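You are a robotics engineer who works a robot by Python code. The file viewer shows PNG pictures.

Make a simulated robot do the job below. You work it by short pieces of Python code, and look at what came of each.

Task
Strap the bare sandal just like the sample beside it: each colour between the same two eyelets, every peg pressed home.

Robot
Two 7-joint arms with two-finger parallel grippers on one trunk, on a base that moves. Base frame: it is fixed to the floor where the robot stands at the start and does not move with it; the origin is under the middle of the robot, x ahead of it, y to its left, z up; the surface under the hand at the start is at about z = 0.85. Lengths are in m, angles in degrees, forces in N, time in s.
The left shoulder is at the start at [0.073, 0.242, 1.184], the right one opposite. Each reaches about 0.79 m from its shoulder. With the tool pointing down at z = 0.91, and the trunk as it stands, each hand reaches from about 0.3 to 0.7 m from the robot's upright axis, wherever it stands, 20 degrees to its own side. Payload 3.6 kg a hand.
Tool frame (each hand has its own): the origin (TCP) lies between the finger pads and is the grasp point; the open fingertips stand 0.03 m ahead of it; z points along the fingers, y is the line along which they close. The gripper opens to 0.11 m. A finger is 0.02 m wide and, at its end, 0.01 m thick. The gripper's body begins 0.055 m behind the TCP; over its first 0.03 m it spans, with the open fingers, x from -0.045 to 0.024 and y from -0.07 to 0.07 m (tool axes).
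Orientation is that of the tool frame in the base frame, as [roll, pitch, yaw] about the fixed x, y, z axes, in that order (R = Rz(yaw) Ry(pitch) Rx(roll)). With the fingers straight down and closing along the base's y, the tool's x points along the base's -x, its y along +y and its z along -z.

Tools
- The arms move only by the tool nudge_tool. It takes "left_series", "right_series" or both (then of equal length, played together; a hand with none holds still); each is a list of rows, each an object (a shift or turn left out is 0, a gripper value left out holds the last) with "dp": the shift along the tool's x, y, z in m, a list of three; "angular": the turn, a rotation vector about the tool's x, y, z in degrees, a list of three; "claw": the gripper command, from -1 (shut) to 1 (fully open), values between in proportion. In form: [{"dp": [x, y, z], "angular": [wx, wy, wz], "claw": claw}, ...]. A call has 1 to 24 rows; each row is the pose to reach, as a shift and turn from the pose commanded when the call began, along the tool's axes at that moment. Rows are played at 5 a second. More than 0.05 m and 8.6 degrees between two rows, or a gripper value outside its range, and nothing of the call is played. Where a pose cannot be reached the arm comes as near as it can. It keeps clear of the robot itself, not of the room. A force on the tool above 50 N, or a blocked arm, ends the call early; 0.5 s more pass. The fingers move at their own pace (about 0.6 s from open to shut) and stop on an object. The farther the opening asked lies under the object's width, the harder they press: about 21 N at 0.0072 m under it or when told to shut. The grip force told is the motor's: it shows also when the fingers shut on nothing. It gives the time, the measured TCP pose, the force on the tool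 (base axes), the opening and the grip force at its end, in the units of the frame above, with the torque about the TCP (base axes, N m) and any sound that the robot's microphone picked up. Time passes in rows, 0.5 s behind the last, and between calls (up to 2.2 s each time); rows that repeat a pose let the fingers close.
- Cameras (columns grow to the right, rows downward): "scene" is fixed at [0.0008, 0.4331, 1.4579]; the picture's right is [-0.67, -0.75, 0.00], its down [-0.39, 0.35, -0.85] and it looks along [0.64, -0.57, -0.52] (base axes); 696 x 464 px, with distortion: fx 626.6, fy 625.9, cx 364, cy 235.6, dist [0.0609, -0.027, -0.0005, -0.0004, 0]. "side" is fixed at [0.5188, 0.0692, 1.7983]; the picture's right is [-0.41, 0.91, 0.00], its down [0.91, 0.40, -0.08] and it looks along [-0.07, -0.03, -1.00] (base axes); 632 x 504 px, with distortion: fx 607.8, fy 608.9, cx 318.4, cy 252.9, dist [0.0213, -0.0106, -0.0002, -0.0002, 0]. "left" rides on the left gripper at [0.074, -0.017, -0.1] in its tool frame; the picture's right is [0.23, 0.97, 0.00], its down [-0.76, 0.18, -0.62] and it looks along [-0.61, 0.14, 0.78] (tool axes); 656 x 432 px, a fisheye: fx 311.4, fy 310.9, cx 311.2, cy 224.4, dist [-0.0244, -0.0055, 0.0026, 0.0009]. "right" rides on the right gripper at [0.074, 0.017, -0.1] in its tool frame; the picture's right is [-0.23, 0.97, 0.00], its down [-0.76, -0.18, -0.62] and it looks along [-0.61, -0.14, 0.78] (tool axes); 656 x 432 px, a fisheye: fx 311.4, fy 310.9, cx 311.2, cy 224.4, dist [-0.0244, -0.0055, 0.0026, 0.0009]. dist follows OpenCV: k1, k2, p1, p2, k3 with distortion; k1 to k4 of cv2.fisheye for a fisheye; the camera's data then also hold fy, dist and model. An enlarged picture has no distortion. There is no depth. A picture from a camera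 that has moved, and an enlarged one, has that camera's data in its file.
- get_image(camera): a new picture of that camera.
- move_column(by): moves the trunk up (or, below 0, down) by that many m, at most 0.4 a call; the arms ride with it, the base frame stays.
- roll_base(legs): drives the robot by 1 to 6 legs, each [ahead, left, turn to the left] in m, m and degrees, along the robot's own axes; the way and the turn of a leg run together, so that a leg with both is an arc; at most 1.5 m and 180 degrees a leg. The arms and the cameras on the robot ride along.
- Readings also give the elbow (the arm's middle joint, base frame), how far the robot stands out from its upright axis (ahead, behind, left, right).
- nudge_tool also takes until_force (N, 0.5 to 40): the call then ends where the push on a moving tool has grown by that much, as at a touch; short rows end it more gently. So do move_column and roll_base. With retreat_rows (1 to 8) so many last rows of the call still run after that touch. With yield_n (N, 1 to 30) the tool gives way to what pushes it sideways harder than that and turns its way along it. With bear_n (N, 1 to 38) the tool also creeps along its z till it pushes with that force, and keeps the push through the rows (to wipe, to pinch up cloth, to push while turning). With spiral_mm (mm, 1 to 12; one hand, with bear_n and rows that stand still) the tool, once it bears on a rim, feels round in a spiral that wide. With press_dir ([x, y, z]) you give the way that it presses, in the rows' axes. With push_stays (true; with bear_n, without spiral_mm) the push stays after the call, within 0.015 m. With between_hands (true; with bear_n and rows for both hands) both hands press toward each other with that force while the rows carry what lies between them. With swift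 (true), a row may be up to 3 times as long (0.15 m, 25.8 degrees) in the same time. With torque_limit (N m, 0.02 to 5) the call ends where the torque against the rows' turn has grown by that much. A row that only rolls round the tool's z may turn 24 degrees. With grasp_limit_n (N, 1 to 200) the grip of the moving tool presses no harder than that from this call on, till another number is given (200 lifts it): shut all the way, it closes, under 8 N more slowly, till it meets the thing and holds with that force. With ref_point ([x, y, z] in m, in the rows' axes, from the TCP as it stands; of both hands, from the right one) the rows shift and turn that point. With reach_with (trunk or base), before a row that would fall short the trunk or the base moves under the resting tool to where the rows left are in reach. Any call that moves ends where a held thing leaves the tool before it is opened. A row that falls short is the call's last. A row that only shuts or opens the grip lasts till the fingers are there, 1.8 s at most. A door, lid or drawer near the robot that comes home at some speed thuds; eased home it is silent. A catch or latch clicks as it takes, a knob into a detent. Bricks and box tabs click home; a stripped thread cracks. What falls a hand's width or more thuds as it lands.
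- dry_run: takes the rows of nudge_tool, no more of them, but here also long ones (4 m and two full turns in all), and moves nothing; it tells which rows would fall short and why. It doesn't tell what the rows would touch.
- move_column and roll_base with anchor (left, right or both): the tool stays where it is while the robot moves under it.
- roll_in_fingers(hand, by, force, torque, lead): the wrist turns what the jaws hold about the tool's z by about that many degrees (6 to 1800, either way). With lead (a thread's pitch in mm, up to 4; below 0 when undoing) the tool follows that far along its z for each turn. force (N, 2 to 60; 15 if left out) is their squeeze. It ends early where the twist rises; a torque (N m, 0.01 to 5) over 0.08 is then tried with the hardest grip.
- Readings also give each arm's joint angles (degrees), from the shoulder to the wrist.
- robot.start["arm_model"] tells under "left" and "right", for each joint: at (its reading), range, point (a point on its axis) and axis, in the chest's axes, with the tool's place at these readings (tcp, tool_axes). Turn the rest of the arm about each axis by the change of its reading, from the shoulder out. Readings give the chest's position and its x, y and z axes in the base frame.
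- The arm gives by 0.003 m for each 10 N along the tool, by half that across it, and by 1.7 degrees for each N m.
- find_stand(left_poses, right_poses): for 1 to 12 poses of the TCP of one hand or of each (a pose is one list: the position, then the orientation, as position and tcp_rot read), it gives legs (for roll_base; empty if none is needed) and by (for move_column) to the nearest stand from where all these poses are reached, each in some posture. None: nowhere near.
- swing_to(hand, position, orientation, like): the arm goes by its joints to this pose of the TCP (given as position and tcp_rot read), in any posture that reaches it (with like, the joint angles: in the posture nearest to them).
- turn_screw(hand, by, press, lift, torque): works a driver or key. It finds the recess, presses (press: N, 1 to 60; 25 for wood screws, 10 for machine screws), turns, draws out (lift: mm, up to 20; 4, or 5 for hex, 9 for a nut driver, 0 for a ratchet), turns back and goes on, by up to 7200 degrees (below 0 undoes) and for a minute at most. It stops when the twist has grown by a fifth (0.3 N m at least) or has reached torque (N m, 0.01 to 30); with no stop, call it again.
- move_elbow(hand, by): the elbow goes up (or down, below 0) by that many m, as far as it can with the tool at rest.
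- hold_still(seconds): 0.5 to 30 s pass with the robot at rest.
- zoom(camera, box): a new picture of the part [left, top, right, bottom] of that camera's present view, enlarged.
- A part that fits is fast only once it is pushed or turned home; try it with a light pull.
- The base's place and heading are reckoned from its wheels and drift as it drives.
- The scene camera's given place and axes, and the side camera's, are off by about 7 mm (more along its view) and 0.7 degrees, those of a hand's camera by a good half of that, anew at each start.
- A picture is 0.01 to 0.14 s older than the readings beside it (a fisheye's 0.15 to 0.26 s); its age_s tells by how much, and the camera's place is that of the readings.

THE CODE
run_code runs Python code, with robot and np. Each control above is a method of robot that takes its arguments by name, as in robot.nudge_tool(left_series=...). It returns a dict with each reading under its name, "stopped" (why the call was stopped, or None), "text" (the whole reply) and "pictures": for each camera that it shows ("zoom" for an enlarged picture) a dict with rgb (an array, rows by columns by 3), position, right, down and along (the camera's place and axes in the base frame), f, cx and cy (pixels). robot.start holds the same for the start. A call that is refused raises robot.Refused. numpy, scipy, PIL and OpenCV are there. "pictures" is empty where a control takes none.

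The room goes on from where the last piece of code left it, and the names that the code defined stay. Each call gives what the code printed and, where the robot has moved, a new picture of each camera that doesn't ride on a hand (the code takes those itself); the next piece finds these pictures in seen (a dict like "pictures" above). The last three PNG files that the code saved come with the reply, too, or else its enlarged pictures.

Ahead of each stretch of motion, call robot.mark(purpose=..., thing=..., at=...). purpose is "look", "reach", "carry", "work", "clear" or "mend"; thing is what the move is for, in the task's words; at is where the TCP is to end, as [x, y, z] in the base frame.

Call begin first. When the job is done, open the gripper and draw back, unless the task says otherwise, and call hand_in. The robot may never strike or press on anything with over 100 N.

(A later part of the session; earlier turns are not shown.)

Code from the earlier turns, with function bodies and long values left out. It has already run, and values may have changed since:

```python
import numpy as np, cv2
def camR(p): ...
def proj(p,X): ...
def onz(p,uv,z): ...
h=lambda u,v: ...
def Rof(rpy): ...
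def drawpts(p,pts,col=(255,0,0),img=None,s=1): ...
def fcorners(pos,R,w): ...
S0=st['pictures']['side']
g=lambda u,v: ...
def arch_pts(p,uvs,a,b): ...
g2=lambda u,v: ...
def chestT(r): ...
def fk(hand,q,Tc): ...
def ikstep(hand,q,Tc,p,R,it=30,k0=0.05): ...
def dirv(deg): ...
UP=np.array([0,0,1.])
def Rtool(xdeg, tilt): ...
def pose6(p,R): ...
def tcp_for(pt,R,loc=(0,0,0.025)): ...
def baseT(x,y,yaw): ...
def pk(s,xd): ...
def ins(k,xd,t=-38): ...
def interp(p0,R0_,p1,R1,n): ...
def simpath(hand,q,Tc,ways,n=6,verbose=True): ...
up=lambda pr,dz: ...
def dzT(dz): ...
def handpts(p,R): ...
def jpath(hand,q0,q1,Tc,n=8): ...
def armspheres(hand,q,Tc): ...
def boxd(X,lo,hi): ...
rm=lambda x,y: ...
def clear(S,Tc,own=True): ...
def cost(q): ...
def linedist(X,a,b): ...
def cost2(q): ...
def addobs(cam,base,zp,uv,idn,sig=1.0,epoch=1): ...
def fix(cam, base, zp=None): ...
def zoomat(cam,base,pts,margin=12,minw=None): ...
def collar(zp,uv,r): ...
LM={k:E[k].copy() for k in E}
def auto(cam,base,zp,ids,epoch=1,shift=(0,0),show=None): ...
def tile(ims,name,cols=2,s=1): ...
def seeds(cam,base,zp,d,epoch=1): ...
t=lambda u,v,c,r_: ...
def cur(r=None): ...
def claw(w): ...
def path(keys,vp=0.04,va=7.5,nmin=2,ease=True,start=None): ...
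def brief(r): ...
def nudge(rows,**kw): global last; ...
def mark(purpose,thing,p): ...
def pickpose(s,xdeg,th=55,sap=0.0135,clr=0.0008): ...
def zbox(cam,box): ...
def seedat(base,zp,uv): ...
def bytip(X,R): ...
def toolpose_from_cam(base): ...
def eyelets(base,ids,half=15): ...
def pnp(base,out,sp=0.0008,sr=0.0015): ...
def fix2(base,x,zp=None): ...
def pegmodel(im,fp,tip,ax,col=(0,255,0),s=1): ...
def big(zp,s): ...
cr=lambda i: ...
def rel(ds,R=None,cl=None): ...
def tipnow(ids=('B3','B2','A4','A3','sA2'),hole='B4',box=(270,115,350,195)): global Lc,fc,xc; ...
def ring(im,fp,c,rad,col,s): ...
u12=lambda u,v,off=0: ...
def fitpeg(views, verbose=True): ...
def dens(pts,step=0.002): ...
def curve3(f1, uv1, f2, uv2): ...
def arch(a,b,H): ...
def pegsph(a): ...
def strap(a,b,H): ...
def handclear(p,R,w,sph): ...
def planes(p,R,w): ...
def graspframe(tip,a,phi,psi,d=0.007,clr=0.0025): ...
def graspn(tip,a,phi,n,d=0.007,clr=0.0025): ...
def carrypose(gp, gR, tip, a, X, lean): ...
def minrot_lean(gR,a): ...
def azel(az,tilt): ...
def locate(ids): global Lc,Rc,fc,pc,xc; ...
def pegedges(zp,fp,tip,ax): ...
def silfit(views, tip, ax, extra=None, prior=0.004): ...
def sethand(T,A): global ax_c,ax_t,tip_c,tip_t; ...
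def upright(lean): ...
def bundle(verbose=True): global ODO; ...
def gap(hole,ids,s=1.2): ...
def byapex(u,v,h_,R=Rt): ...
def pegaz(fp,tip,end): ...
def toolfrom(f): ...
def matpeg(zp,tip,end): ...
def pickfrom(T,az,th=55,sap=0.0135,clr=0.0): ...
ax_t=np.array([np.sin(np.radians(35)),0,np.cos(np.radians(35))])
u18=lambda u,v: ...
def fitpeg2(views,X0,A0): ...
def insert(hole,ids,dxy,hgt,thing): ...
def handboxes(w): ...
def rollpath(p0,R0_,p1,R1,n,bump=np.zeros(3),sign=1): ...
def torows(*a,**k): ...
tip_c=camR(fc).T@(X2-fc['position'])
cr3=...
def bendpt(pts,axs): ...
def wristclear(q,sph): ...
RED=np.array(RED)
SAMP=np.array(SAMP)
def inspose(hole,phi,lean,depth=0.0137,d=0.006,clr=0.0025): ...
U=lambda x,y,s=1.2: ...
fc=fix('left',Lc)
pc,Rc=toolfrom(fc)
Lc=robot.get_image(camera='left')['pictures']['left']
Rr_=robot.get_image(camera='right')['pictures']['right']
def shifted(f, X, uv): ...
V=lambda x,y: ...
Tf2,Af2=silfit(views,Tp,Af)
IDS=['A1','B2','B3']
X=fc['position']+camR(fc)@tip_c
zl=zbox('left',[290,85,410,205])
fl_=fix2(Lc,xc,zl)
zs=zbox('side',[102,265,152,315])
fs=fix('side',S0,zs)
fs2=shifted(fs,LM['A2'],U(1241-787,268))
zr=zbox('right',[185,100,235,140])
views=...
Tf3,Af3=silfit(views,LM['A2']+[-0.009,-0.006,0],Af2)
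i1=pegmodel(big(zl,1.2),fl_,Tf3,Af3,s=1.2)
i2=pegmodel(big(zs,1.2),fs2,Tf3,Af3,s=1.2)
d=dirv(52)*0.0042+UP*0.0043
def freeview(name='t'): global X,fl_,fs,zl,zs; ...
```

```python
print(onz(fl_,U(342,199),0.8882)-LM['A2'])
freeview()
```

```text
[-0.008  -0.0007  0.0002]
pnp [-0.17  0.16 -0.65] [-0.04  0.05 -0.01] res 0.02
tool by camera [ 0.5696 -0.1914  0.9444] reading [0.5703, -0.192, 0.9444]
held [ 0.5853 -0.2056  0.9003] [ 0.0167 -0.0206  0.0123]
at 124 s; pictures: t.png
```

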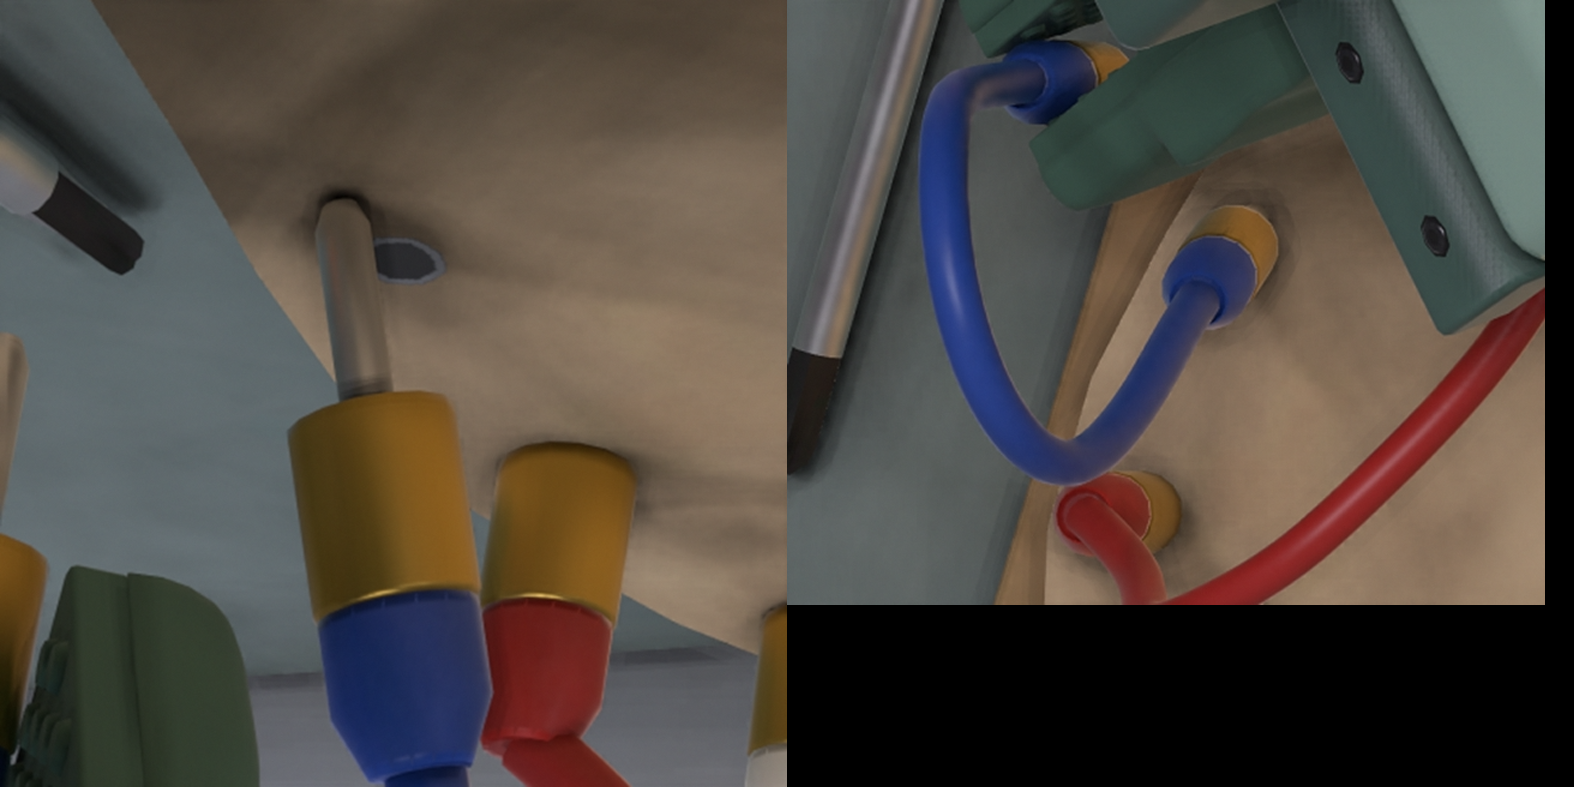

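```python
fs2=dict(fs2) ; fs2=shifted(fs,LM['A2'],U(1241.5-787,267))
views=[(fl_,[('pt',0.0002,0,U(342,200)),('side',0,0.0052,U(290,445)),('side',0,0.0052,U(456,420)),('side',0,0.0052,U(312,610)),('side',0,0.0052,U(479,580)),
   ('ring',0.0135,0.005,U(390,392)),('ring',0.0257,0.0052,U(400,596))]),
  (fs2,[('ring',0.0137,0.0052,U(1240-787,206)),('ring',0.0137,0.0052,U(1270-787,222)),('ring',0.0137,0.0052,U(1278-787,245)),('pt',0.0362,0,U(1199-787,300))])]
Tf4,Af4=silfit(views,LM['A2']+[-0.008,-0.001,0],Af3)
print(Tf4-LM['A2'],Tf4-X)
i1=pegmodel(big(zl,1.2),fl_,Tf4,Af4,s=1.2);i2=pegmodel(big(zs,1.2),fs2,Tf4,Af4,s=1.2)
tile([i1,i2],'t')
```

```text
tip [ 0.5946 -0.1893  0.8877] axis [-0.251  -0.2177 -0.9432] az -139.1 tilt 19.4 res [ 0.9  1.8 -0.1 -0.9 -1.5 -0.2 -1.4  0.5  0.8  1.7  0.3  0.4  1.8  0.6  0. ]
[-0.0068 -0.0014 -0.0002] [ 0.0093  0.0163 -0.0125]
at 124 s; pictures: t.png
```

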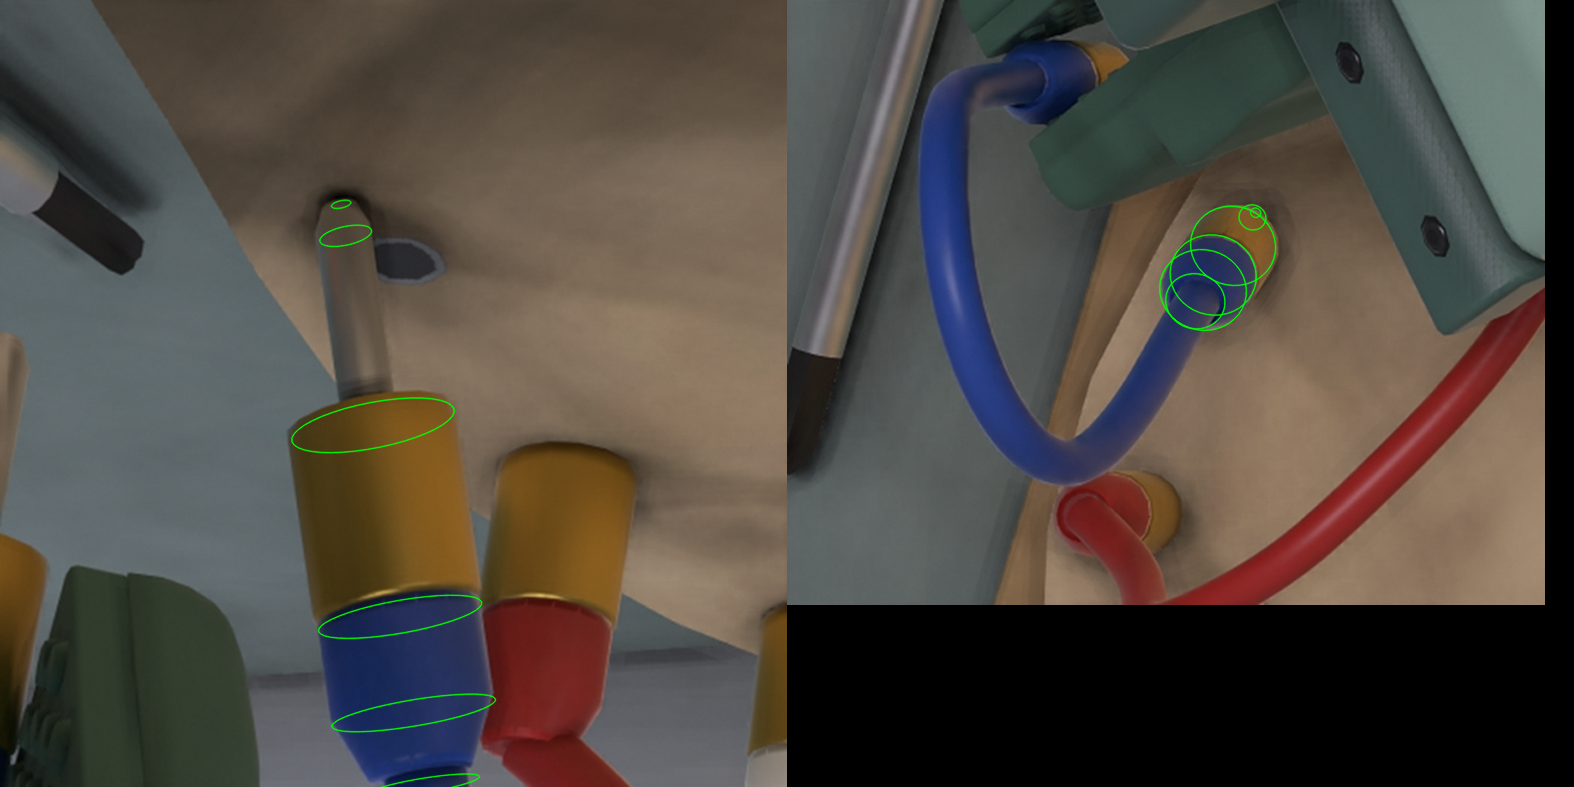

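```python
d=np.array([0.0035,-0.0008,0.0014])
mark('mend','blue strap free peg',pc+d)
nudge(rel([d*t for t in(0.15,0.35,0.55,0.75,0.9,1)],Rc))
freeview()
```

```text
{'t': 125.1, 'stopped': None, 'left_position': [0.5725, -0.1931, 0.9462], 'left_tcp_rot': [-177.6, 43.9, 142.4], 'left_ft_force': [-0.4, -0.6, 0.1], 'left_wrist_torque': [0.0, 0.01, -0.02], 'left_width': 0.0093, 'left_gripper_force': 20.7, 'left_joint angles': [92.6, 23.5, -103.6, 122.3, 53.7, -69.5, 93.1], 'left_elbow': [0.4818, 0.1794, 1.1401]}
["left joints allow a turn about the tool's z of: [330.0, -130.0]"]
pnp [-0.02 -0.16 -0.62] [-0.   -0.07 -0.06] res 0.03
tool by camera [ 0.5725 -0.1926  0.945 ] reading [0.5725, -0.1931, 0.9462]
held [ 0.5881 -0.2067  0.9008] [ 0.0196 -0.0217  0.0129]
at 125 s; pictures: scene, side, t.png
```

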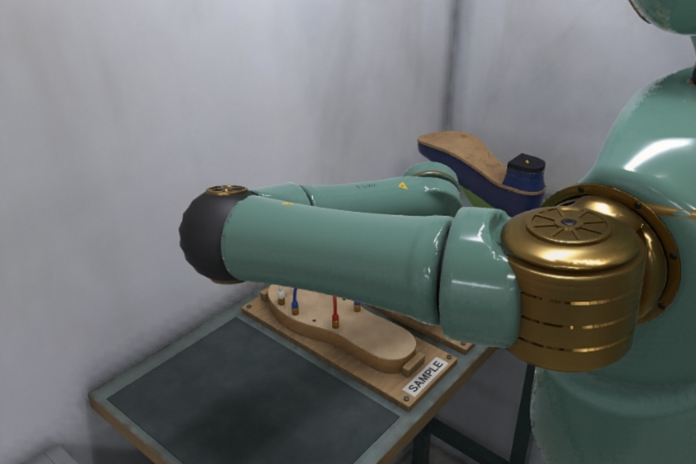

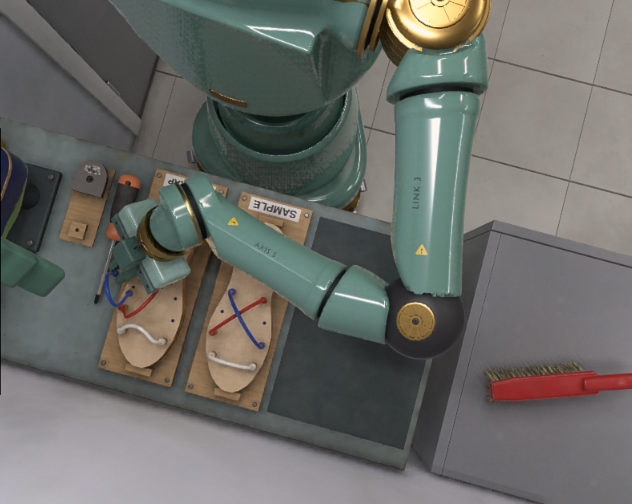

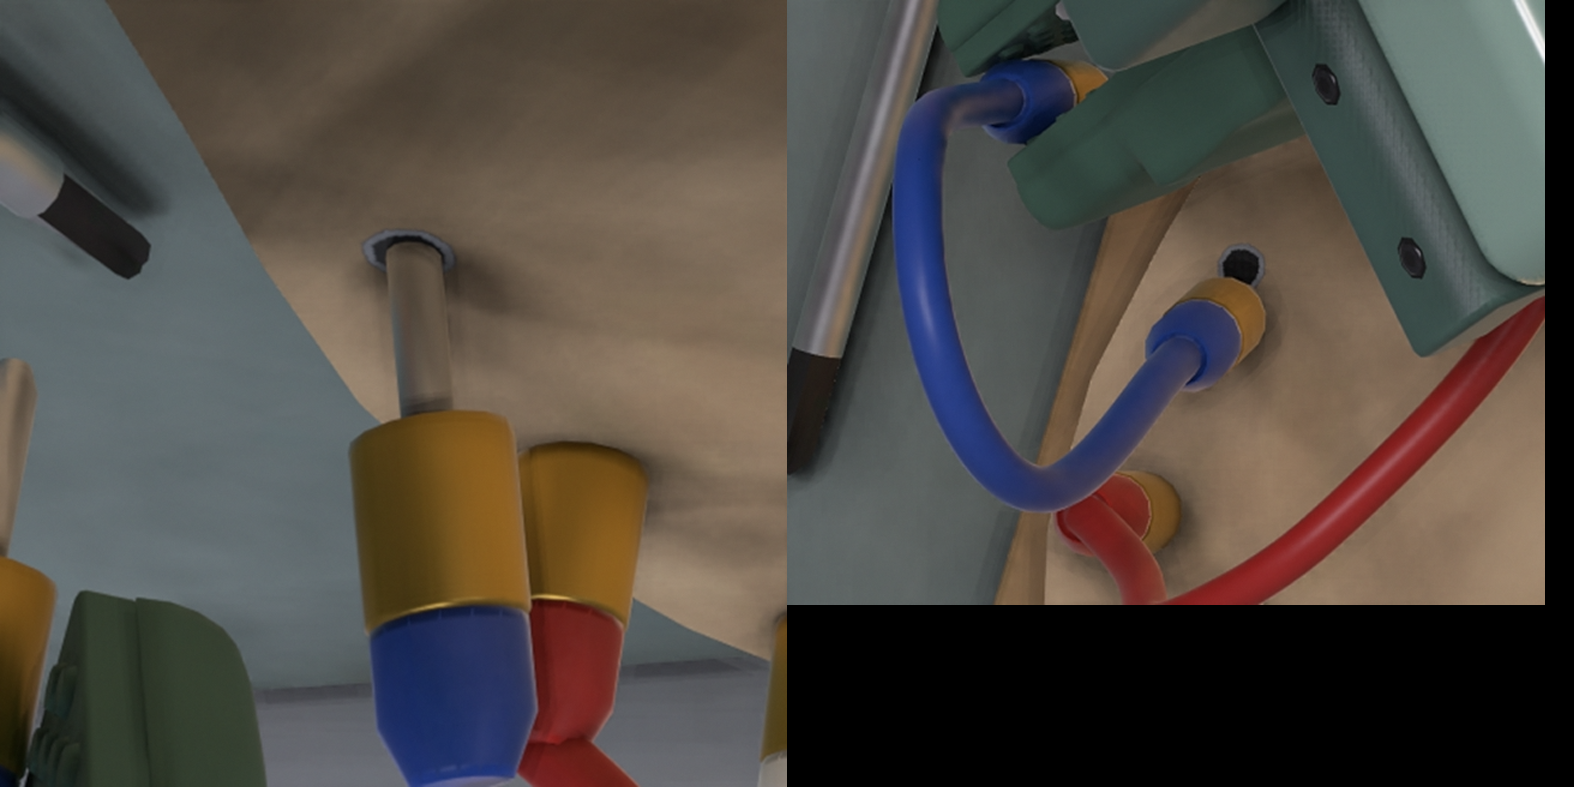

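```python
d=np.array([-0.004,0.0005,-0.0065])
mark('carry','blue strap',pc+d)
nudge(rel([(-0.0003,0,-0.001),(-0.001,0,-0.0025),(-0.002,0,-0.004),(-0.003,0.0002,-0.0055),d],Rc))
freeview()
```

```text
{'t': 126.5, 'stopped': None, 'left_position': [0.5707, -0.1924, 0.9392], 'left_tcp_rot': [-177.6, 43.9, 142.4], 'left_ft_force': [0.1, -0.1, 0.5], 'left_wrist_torque': [0.0, 0.05, 0.01], 'left_width': 0.0093, 'left_gripper_force': 21.2, 'left_joint angles': [91.4, 23.6, -103.9, 122.5, 52.1, -69.8, 93.6], 'left_elbow': [0.4809, 0.1746, 1.1365]}
["left joints allow a turn about the tool's z of: [330.0, -130.0]"]
pnp [ 0.37  0.41 -0.17] [ 0.01  0.04 -0.05] res 0.01
tool by camera [ 0.5705 -0.1922  0.9389] reading [0.5707, -0.1924, 0.9392]
held [ 0.5863 -0.2063  0.8947] [ 0.0177 -0.0214  0.0068]
at 127 s; pictures: scene, side, t.png
```

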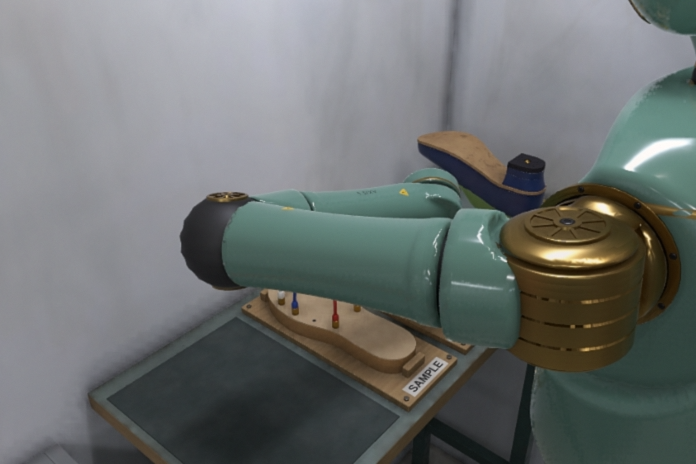

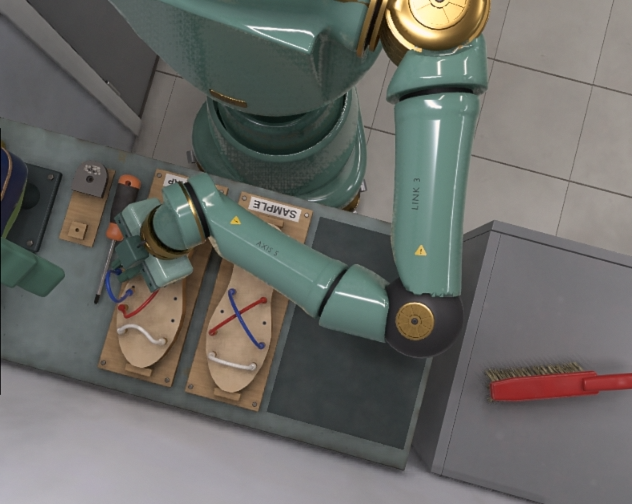

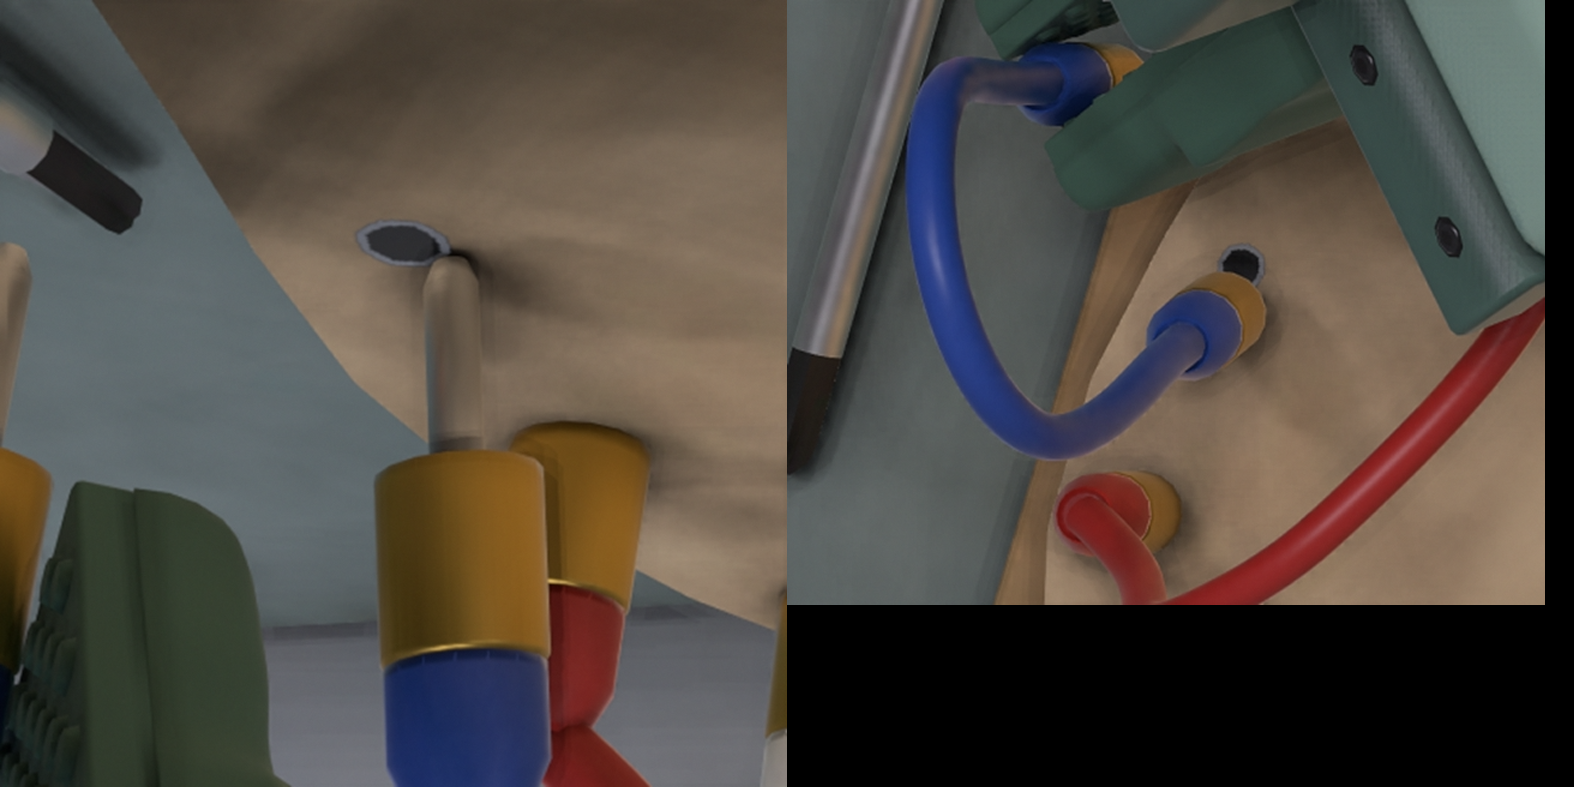

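```python
d=LM['A1']+UP*0.0042-X
mark('carry','blue strap',pc+d)
ts=[0.06,0.17,0.31,0.46,0.61,0.75,0.87,0.96,1]
nudge(rel([np.r_[d[:2]*t,d[2]*min(1,t*2.5)] for t in ts],Rc))
IDS=['B2','B3']
Lc=robot.get_image(camera='left')['pictures']['left']
zl=zbox('left',[270,90,430,230])
zs=zbox('side',[102,245,172,315]);fs=fix('side',S0,zs)
tile([big(zl,1.2),big(zs,1.2),Lc['rgb']],'t',cols=2)
```

```text
{'t': 128.8, 'stopped': None, 'left_position': [0.5525, -0.1702, 0.9376], 'left_tcp_rot': [-177.6, 43.9, 142.4], 'left_ft_force': [0.1, -0.2, -0.2], 'left_wrist_torque': [0.0, 0.03, 0.01], 'left_width': 0.0093, 'left_gripper_force': 20.9, 'left_joint angles': [90.5, 28.0, -104.6, 128.0, 50.3, -71.5, 94.8], 'left_elbow': [0.4685, 0.2034, 1.1301]}
["left joints allow a turn about the tool's z of: [330.0, -130.0]"]
at 129 s; pictures: scene, side, t.png
```

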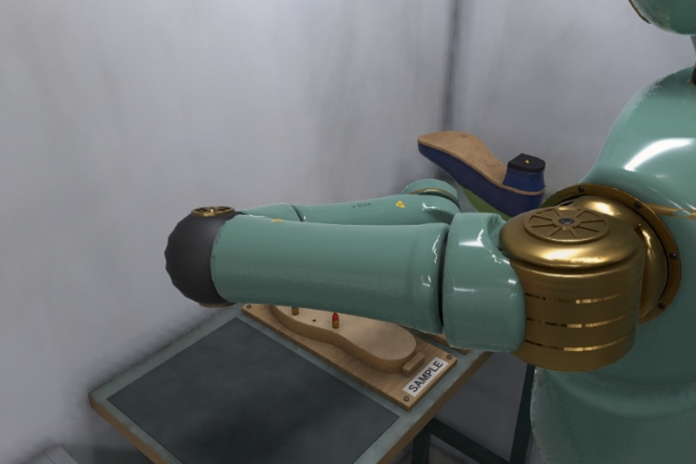

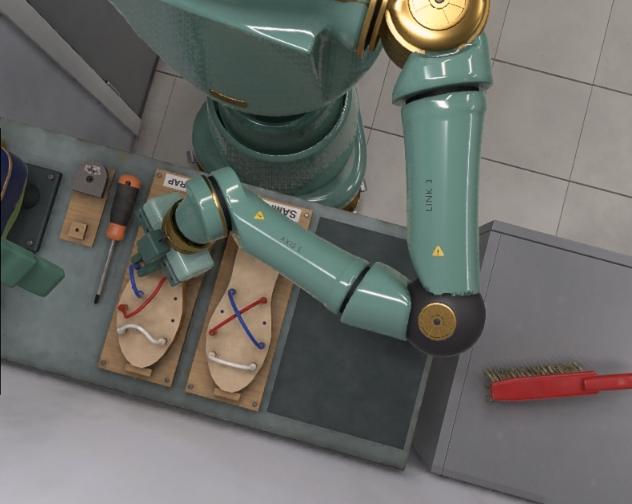

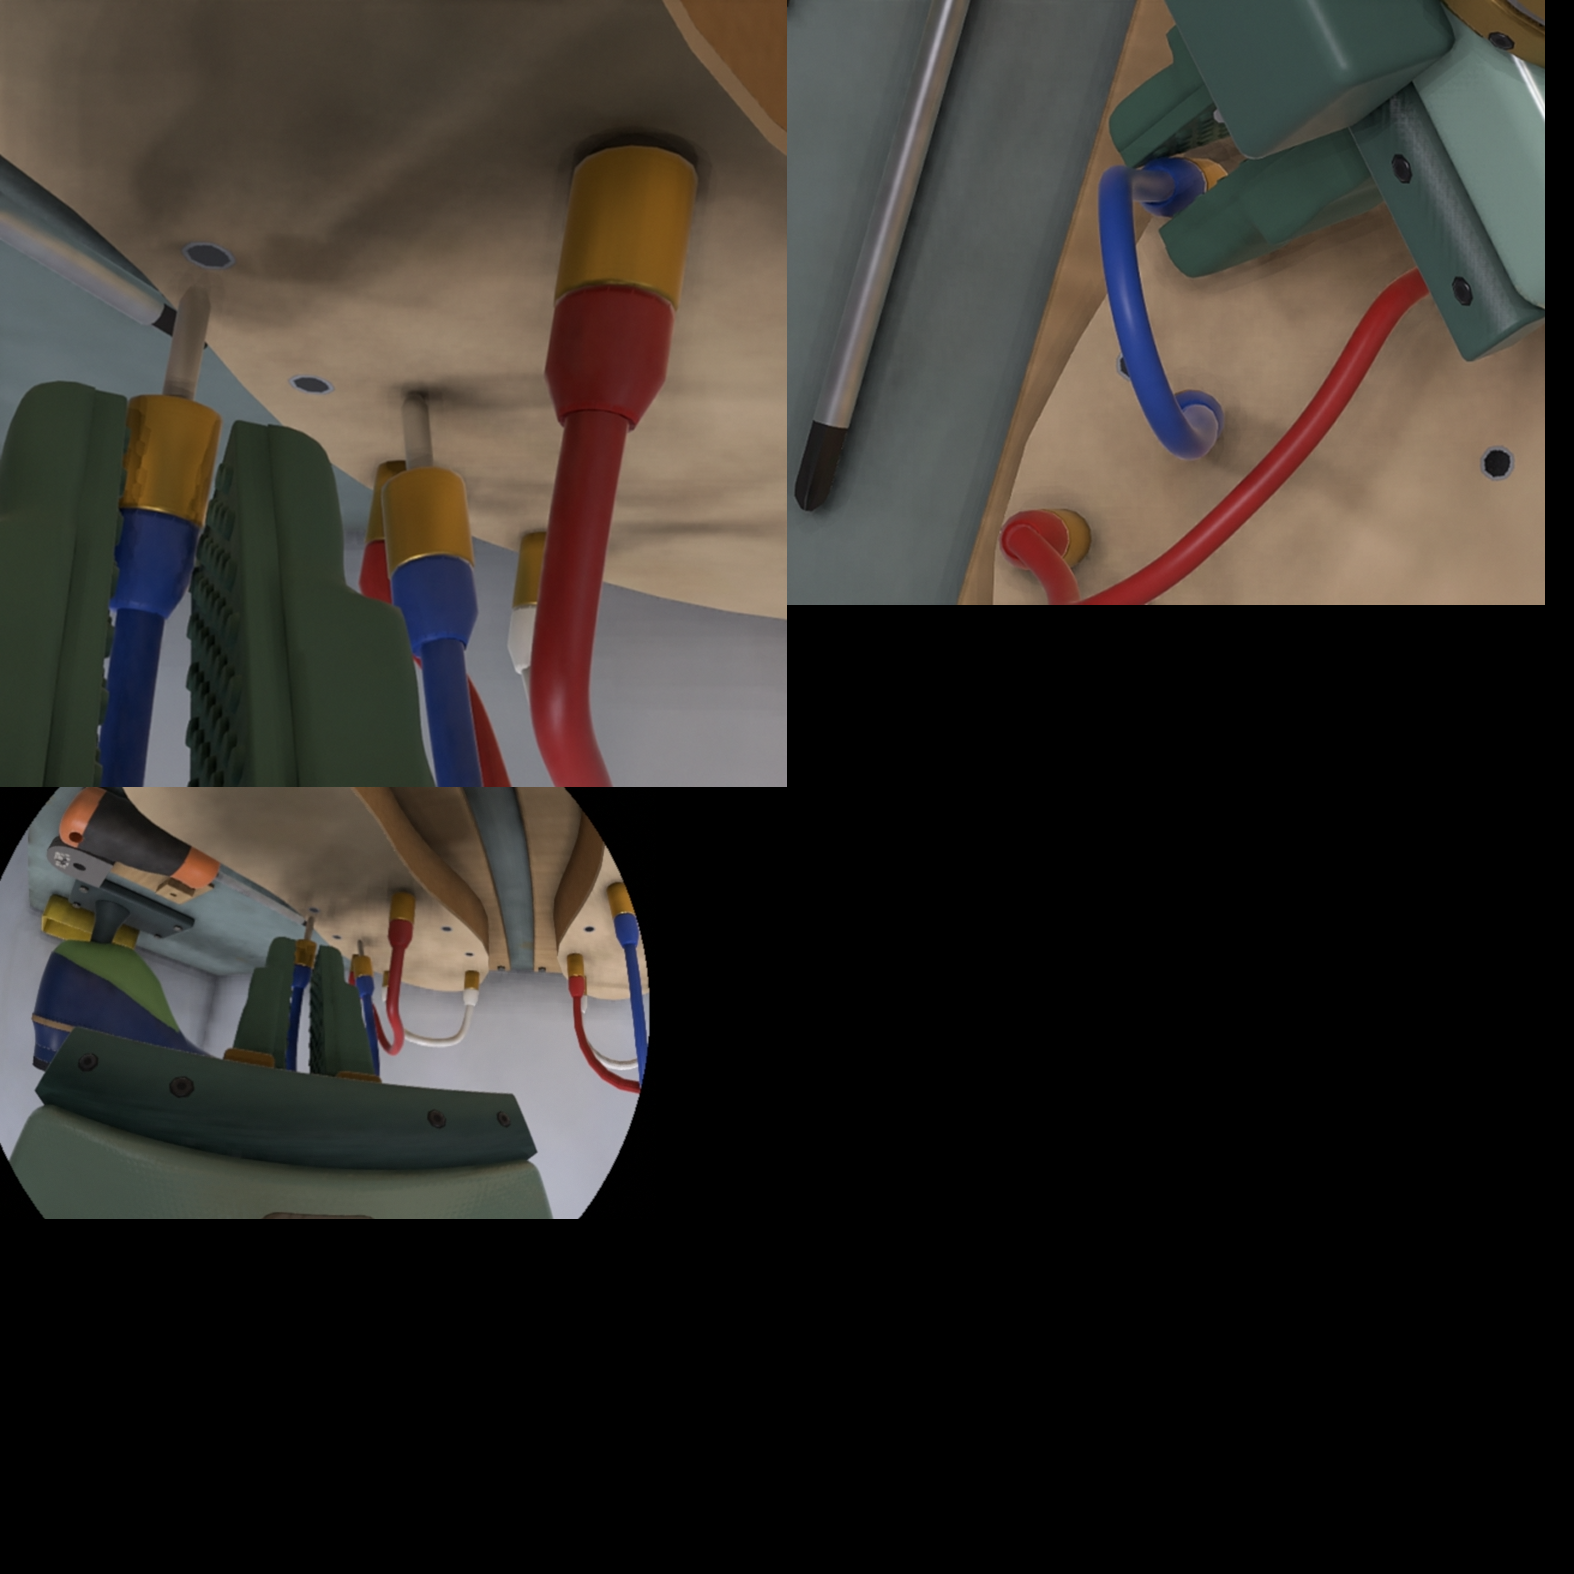

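```python
IDS=['A2','B2','B3']
locate(IDS+['A1'])
X=fc['position']+camR(fc)@tip_c;print(np.round((X-LM['A1'])*1000,1),Rc@ax_t)
fl_=fix2(Lc,xc,zl);print('free tip',onz(fl_,U(414,393),0.8882))
z_=zoomat('left',Lc,[LM['A1']+UP*0.008],22);f_=fix2(Lc,xc,z_)
i1=pegmodel(big(z_,1.2),f_,X,Rc@ax_t,s=1.2);ring(i1,f_,LM['A1'],0.0022,(255,0,0),1.2)
i2=pegmodel(big(zs,1.2),fs,X,Rc@ax_t,s=1.2);ring(i2,fs,LM['B2'],0.0022,(255,0,0),1.2)
tile([i1,i2],'t')
print(handclear(pc+LM['A1']-X-UP*0.0137,Rc,0.01,RED),handclear(pc+LM['A1']-X-UP*0.0137,Rc,0.01,SAMP),planes(pc+LM['A1']-X-UP*0.0137,Rc,0.01))
```

```text
pnp [  6.87 -11.98   8.69] [4.87 3.4  2.18] res 1.36
tool by camera [ 0.5588 -0.1768  0.934 ] reading [0.5525, -0.1702, 0.9376]
[ 3.7 -1.6 -0.1] [-0.0757  0.0836 -0.9936]
free tip [ 0.5982 -0.1707  0.8882]
('fin+', np.float64(11.8)) ('body', np.float64(37.0)) ('tip+', np.float64(2.2), 'wall', 167)
at 129 s; pictures: t.png
```

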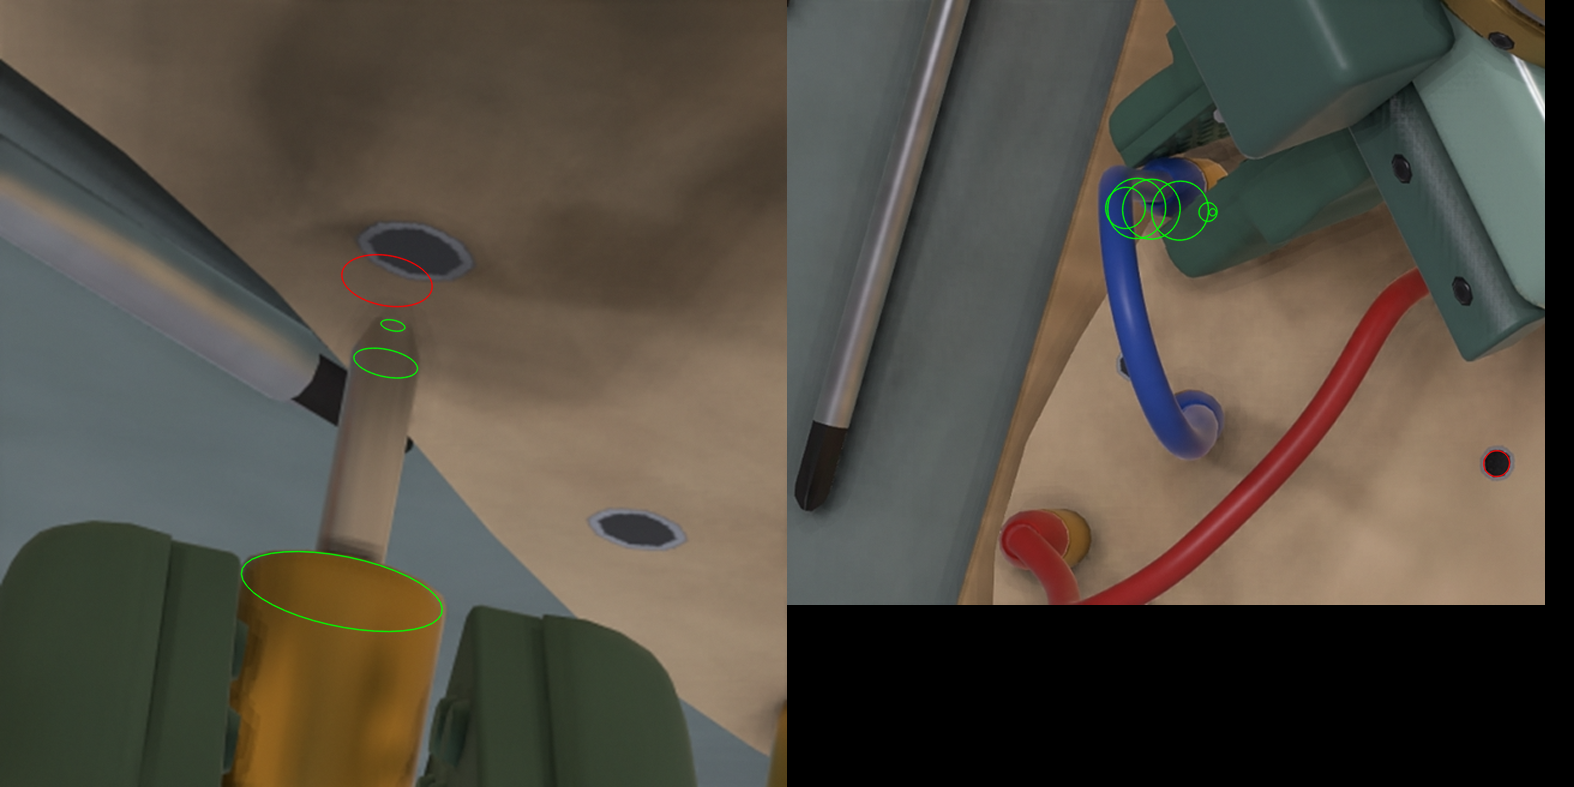

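```python
def eyelets(base,ids,half=15,win=0.0035):
    out={};ims=[]
    for k in ids:
        z=zoomat('left',base,[LM[k]],half);fp=fix('left',base,z);uv=proj(fp,LM[k])[0];sc=z['f']/np.linalg.norm(LM[k]-fp['position'])
        g=cv2.GaussianBlur(z['rgb'][...,0].astype(np.float32),(0,0),2);rr=int(0.006*sc);u,v=int(uv[0]),int(uv[1]);y0=max(v-rr,0);x0=max(u-rr,0)
        w=g[y0:v+rr,x0:u+rr];wb=cv2.GaussianBlur(w,(0,0),0.0005*sc);yy,xx=np.mgrid[:w.shape[0],:w.shape[1]]
        wb=wb+1000*(np.hypot(xx+x0-u,yy+y0-v)>win*sc*0.7);j=np.unravel_index(wb.argmin(),w.shape)
        thr=w[j]+0.3*(np.percentile(w,70)-w[j]);n,lab,stt,cen=cv2.connectedComponentsWithStats((w<thr).astype(np.uint8))
        c=cen[lab[j]]+[x0,y0];out[k]=(z,c)
        im=z['rgb'].copy();cv2.drawMarker(im,(int(c[0]),int(c[1])),(0,255,0),cv2.MARKER_CROSS,15,2);cv2.circle(im,(u,v),3,(255,0,255),-1);ims.append(im)
    global EIMS;EIMS=ims
    return out,ims
locate(IDS+['A1'])
X=fc['position']+camR(fc)@tip_c;print(np.round((X-LM['A1'])*1000,1),Rc@ax_t)
tile(EIMS,'e',cols=4,s=0.55)
fl_=fix2(Lc,xc,zl);print('free tip',onz(fl_,U(414,393),0.8882))
z_=zoomat('left',Lc,[LM['A1']+UP*0.008],22);f_=fix2(Lc,xc,z_)
i1=pegmodel(big(z_,1.2),f_,X,Rc@ax_t,s=1.2);ring(i1,f_,LM['A1'],0.0022,(255,0,0),1.2)
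i2=pegmodel(big(zs,1.2),fs,X,Rc@ax_t,s=1.2);ring(i2,fs,LM['B2'],0.0022,(255,0,0),1.2)
tile([i1,i2],'t')
print(handclear(pc+LM['A1']-X-UP*0.0137,Rc,0.01,RED),handclear(pc+LM['A1']-X-UP*0.0137,Rc,0.01,SAMP),planes(pc+LM['A1']-X-UP*0.0137,Rc,0.01))
```

```text
pnp [0.63 0.45 0.18] [-0.01 -0.1  -0.11] res 0.02
tool by camera [ 0.5517 -0.1705  0.9367] reading [0.5525, -0.1702, 0.9376]
[-1.1  0.3  4.6] [-0.0132  0.0004 -0.9999]
free tip [ 0.6047 -0.1748  0.8882]
('fin+', np.float64(7.9)) ('body', np.float64(25.7)) ('tip+', np.float64(1.0), 'wall', 168)
at 129 s; pictures: e.png, t.png
```

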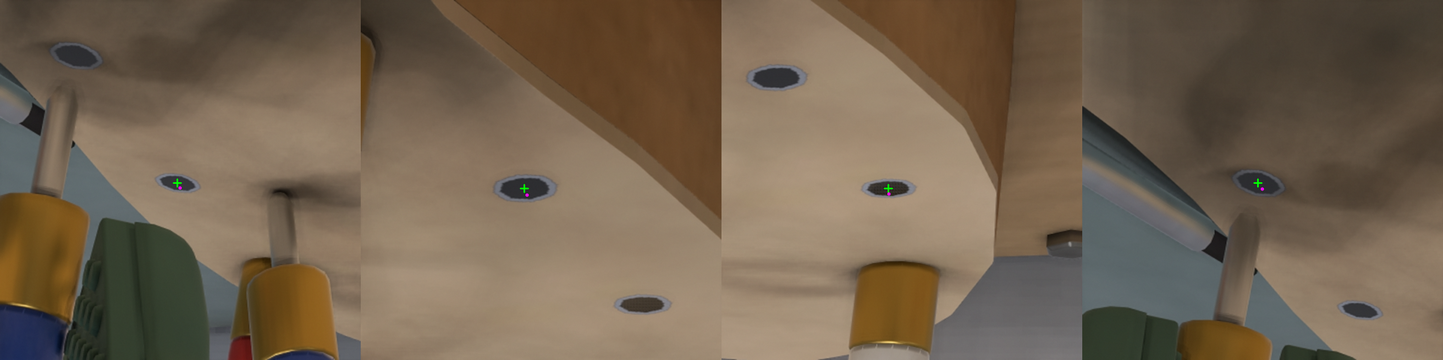

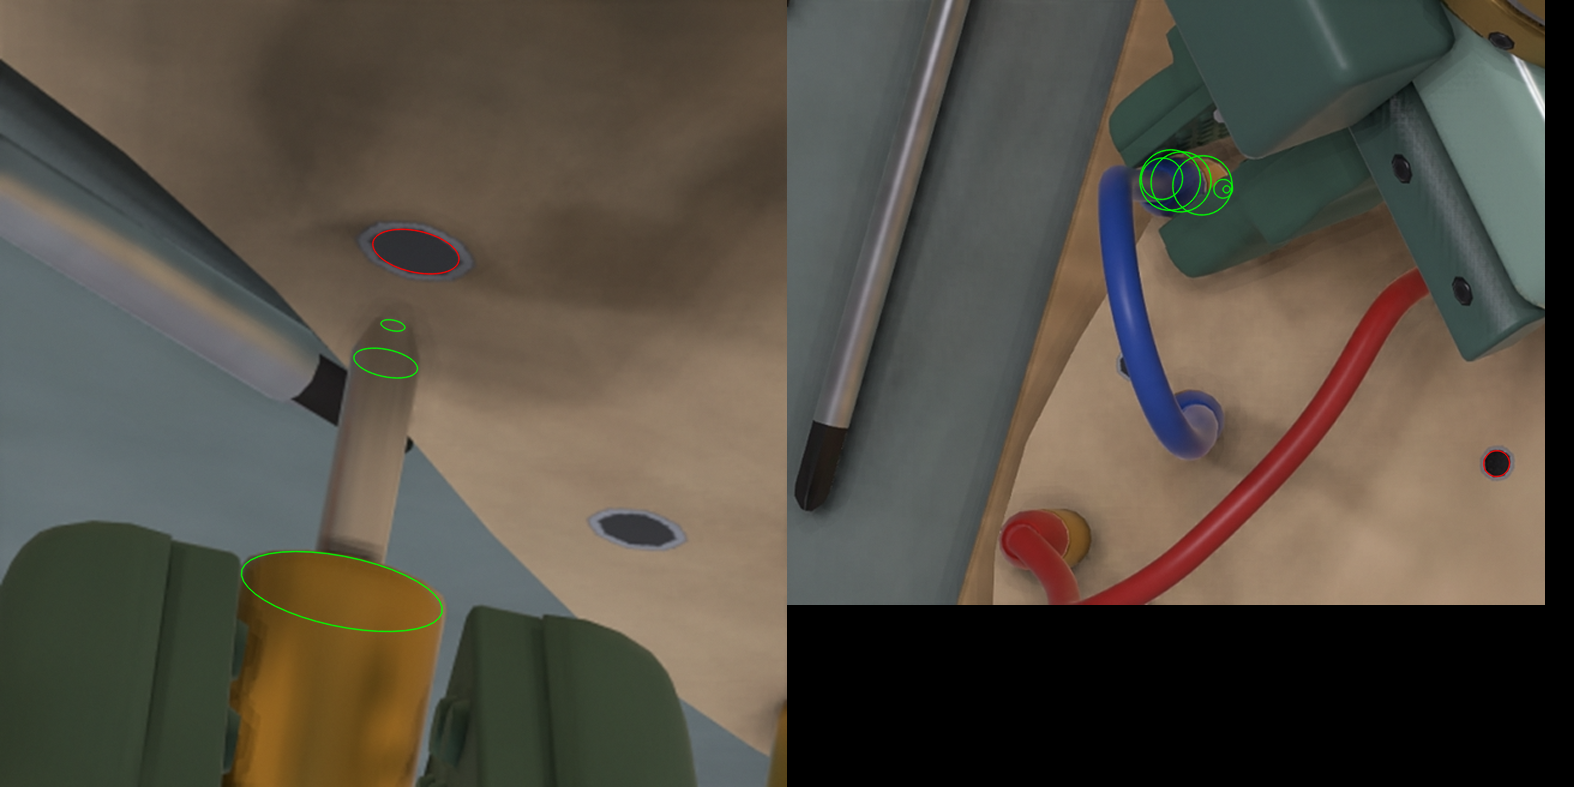

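```python
IDS=['A2','B2','B3']
e=insert('A1',IDS,(0.0008,-0.0003),0.0046,'blue strap peg')
zl=zbox('left',[270,90,430,230])
zs=zbox('side',[102,245,172,315]);fs=fix('side',S0,zs)
tile([big(zl,1.2),big(zs,1.2)],'t',cols=2)
```

```text
{'t': 130.9, 'stopped': "stopped in row 8 (left hand): the force on the tool changed by as much as was asked; the commanded pose now lies on the row's line, as far along as the tool got", 'left_position': [0.5537, -0.171, 0.9272], 'left_tcp_rot': [-177.5, 43.9, 142.5], 'left_ft_force': [-0.7, -0.9, -1.9], 'left_wrist_torque': [0.05, 0.06, -0.03], 'left_width': 0.0093, 'left_gripper_force': 20.7, 'left_joint angles': [89.1, 27.8, -104.9, 127.0, 48.9, -70.9, 94.3], 'left_elbow': [0.4691, 0.1986, 1.1249]}
["left joints allow a turn about the tool's z of: [320.0, -140.0]", "stopped in row 8 (left hand): the force on the tool changed by as much as was asked; the commanded pose now lies on the row's line, as far along as the tool got"]
pnp [ 2.23 -1.19 -1.82] [ 1.13  0.03 -0.05] res 0.08
tool by camera [ 0.5544 -0.1714  0.9264] reading [0.5537, -0.171, 0.9272]
tip-hole [ 1.6  0.3 -6. ]
at 131 s; pictures: scene, side, t.png
```

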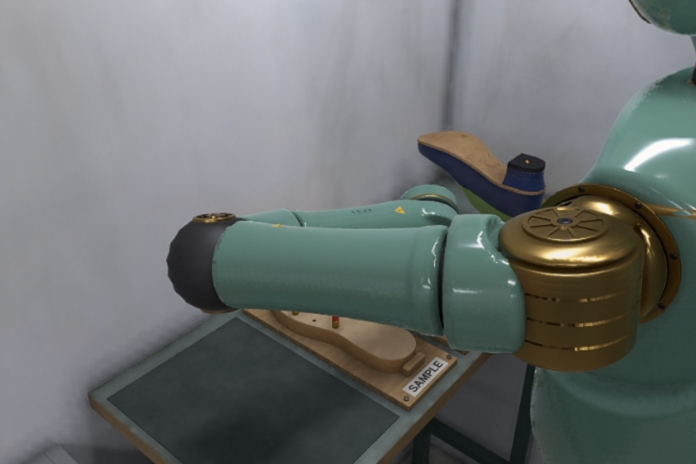

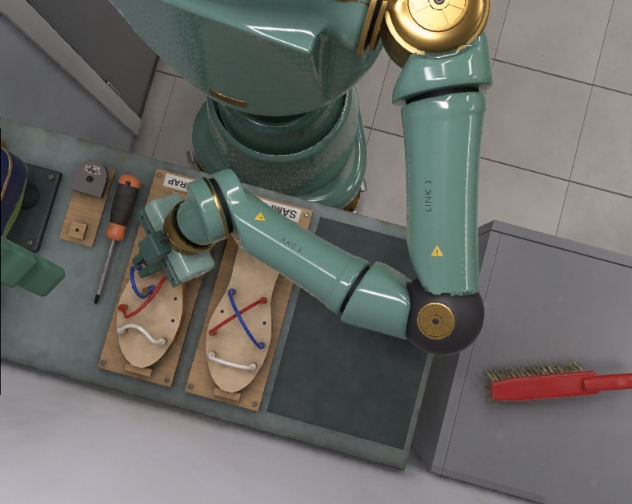

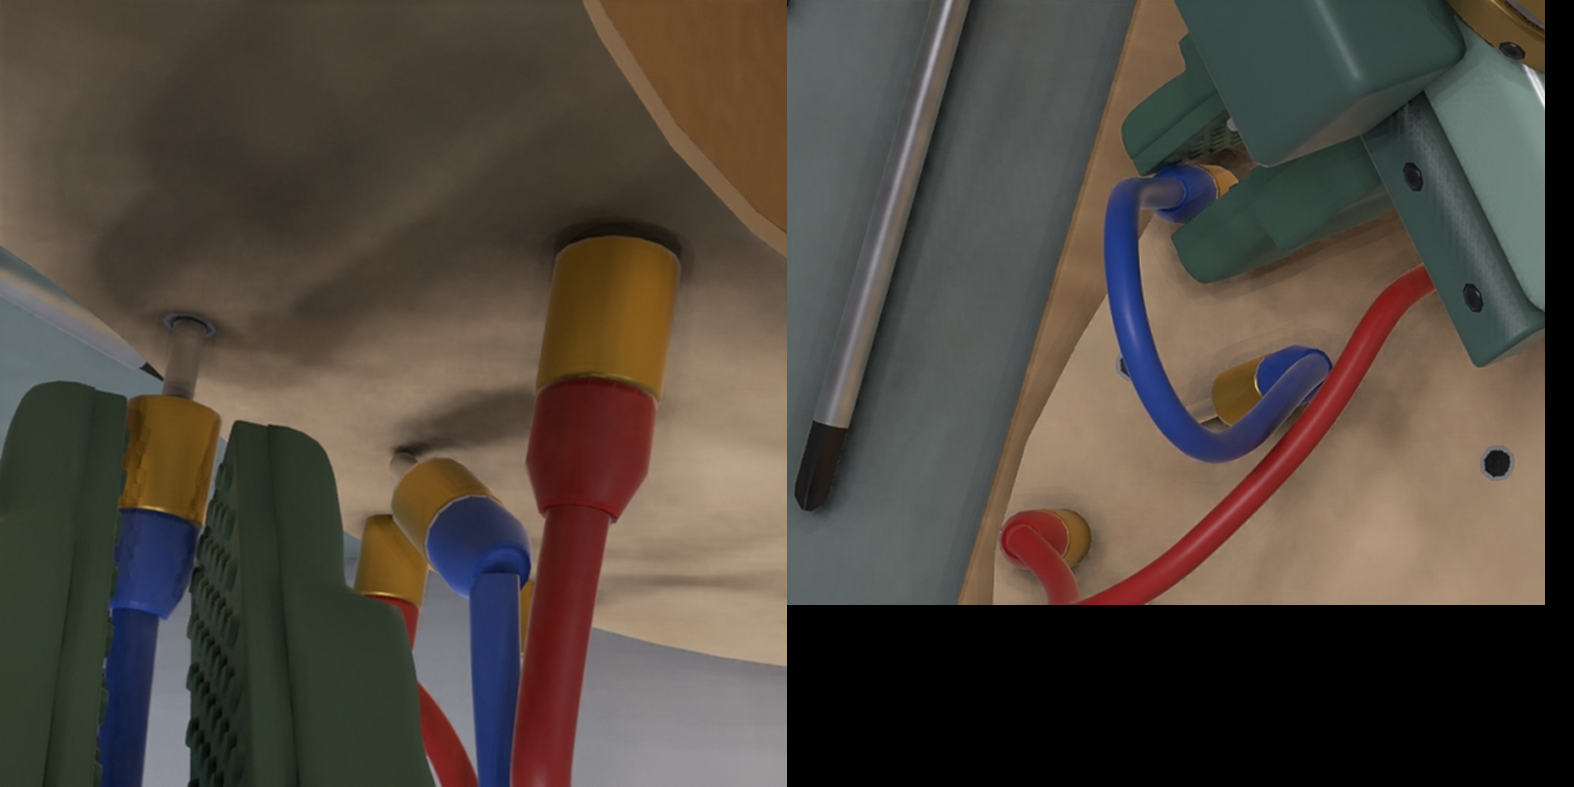

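```python
IDS=['B2','B3']
locate(IDS)
X=fc['position']+camR(fc)@tip_c;print(np.round((X-LM['A1'])*1000,1))
zl=zbox('left',[280,110,430,290]);fl_=fix2(Lc,xc,zl)
zs=zbox('side',[112,252,176,312]);fs=fix('side',S0,zs)
zr=zbox('right',[185,85,250,145]);frr=fix('right',Rr_,zr)
i1=big(zl,1.2);i2=big(zs,1.2);i3=big(zr,1.2)
for im_,f_ in((i1,fl_),(i2,fs),(i3,frr)):
    for u_ in proj(f_,cr3[::2]): cv2.circle(im_,(int((u_[0]+.5)*1.2),int((u_[1]+.5)*1.2)),2,(0,255,0),-1)
    for k in('A2','B2','B3'): ring(im_,f_,LM[k],0.0022,(255,255,0),1.2)
tile([i1,i2,i3],'t')
```

```text
pnp [ 0.05  0.3  -1.  ] [ 0.03  0.07 -0.11] res 0.02
tool by camera [ 0.5522 -0.1704  0.9284] reading [0.5537, -0.171, 0.9272]
[-0.7  0.4 -3.8]
at 131 s; pictures: t.png
```

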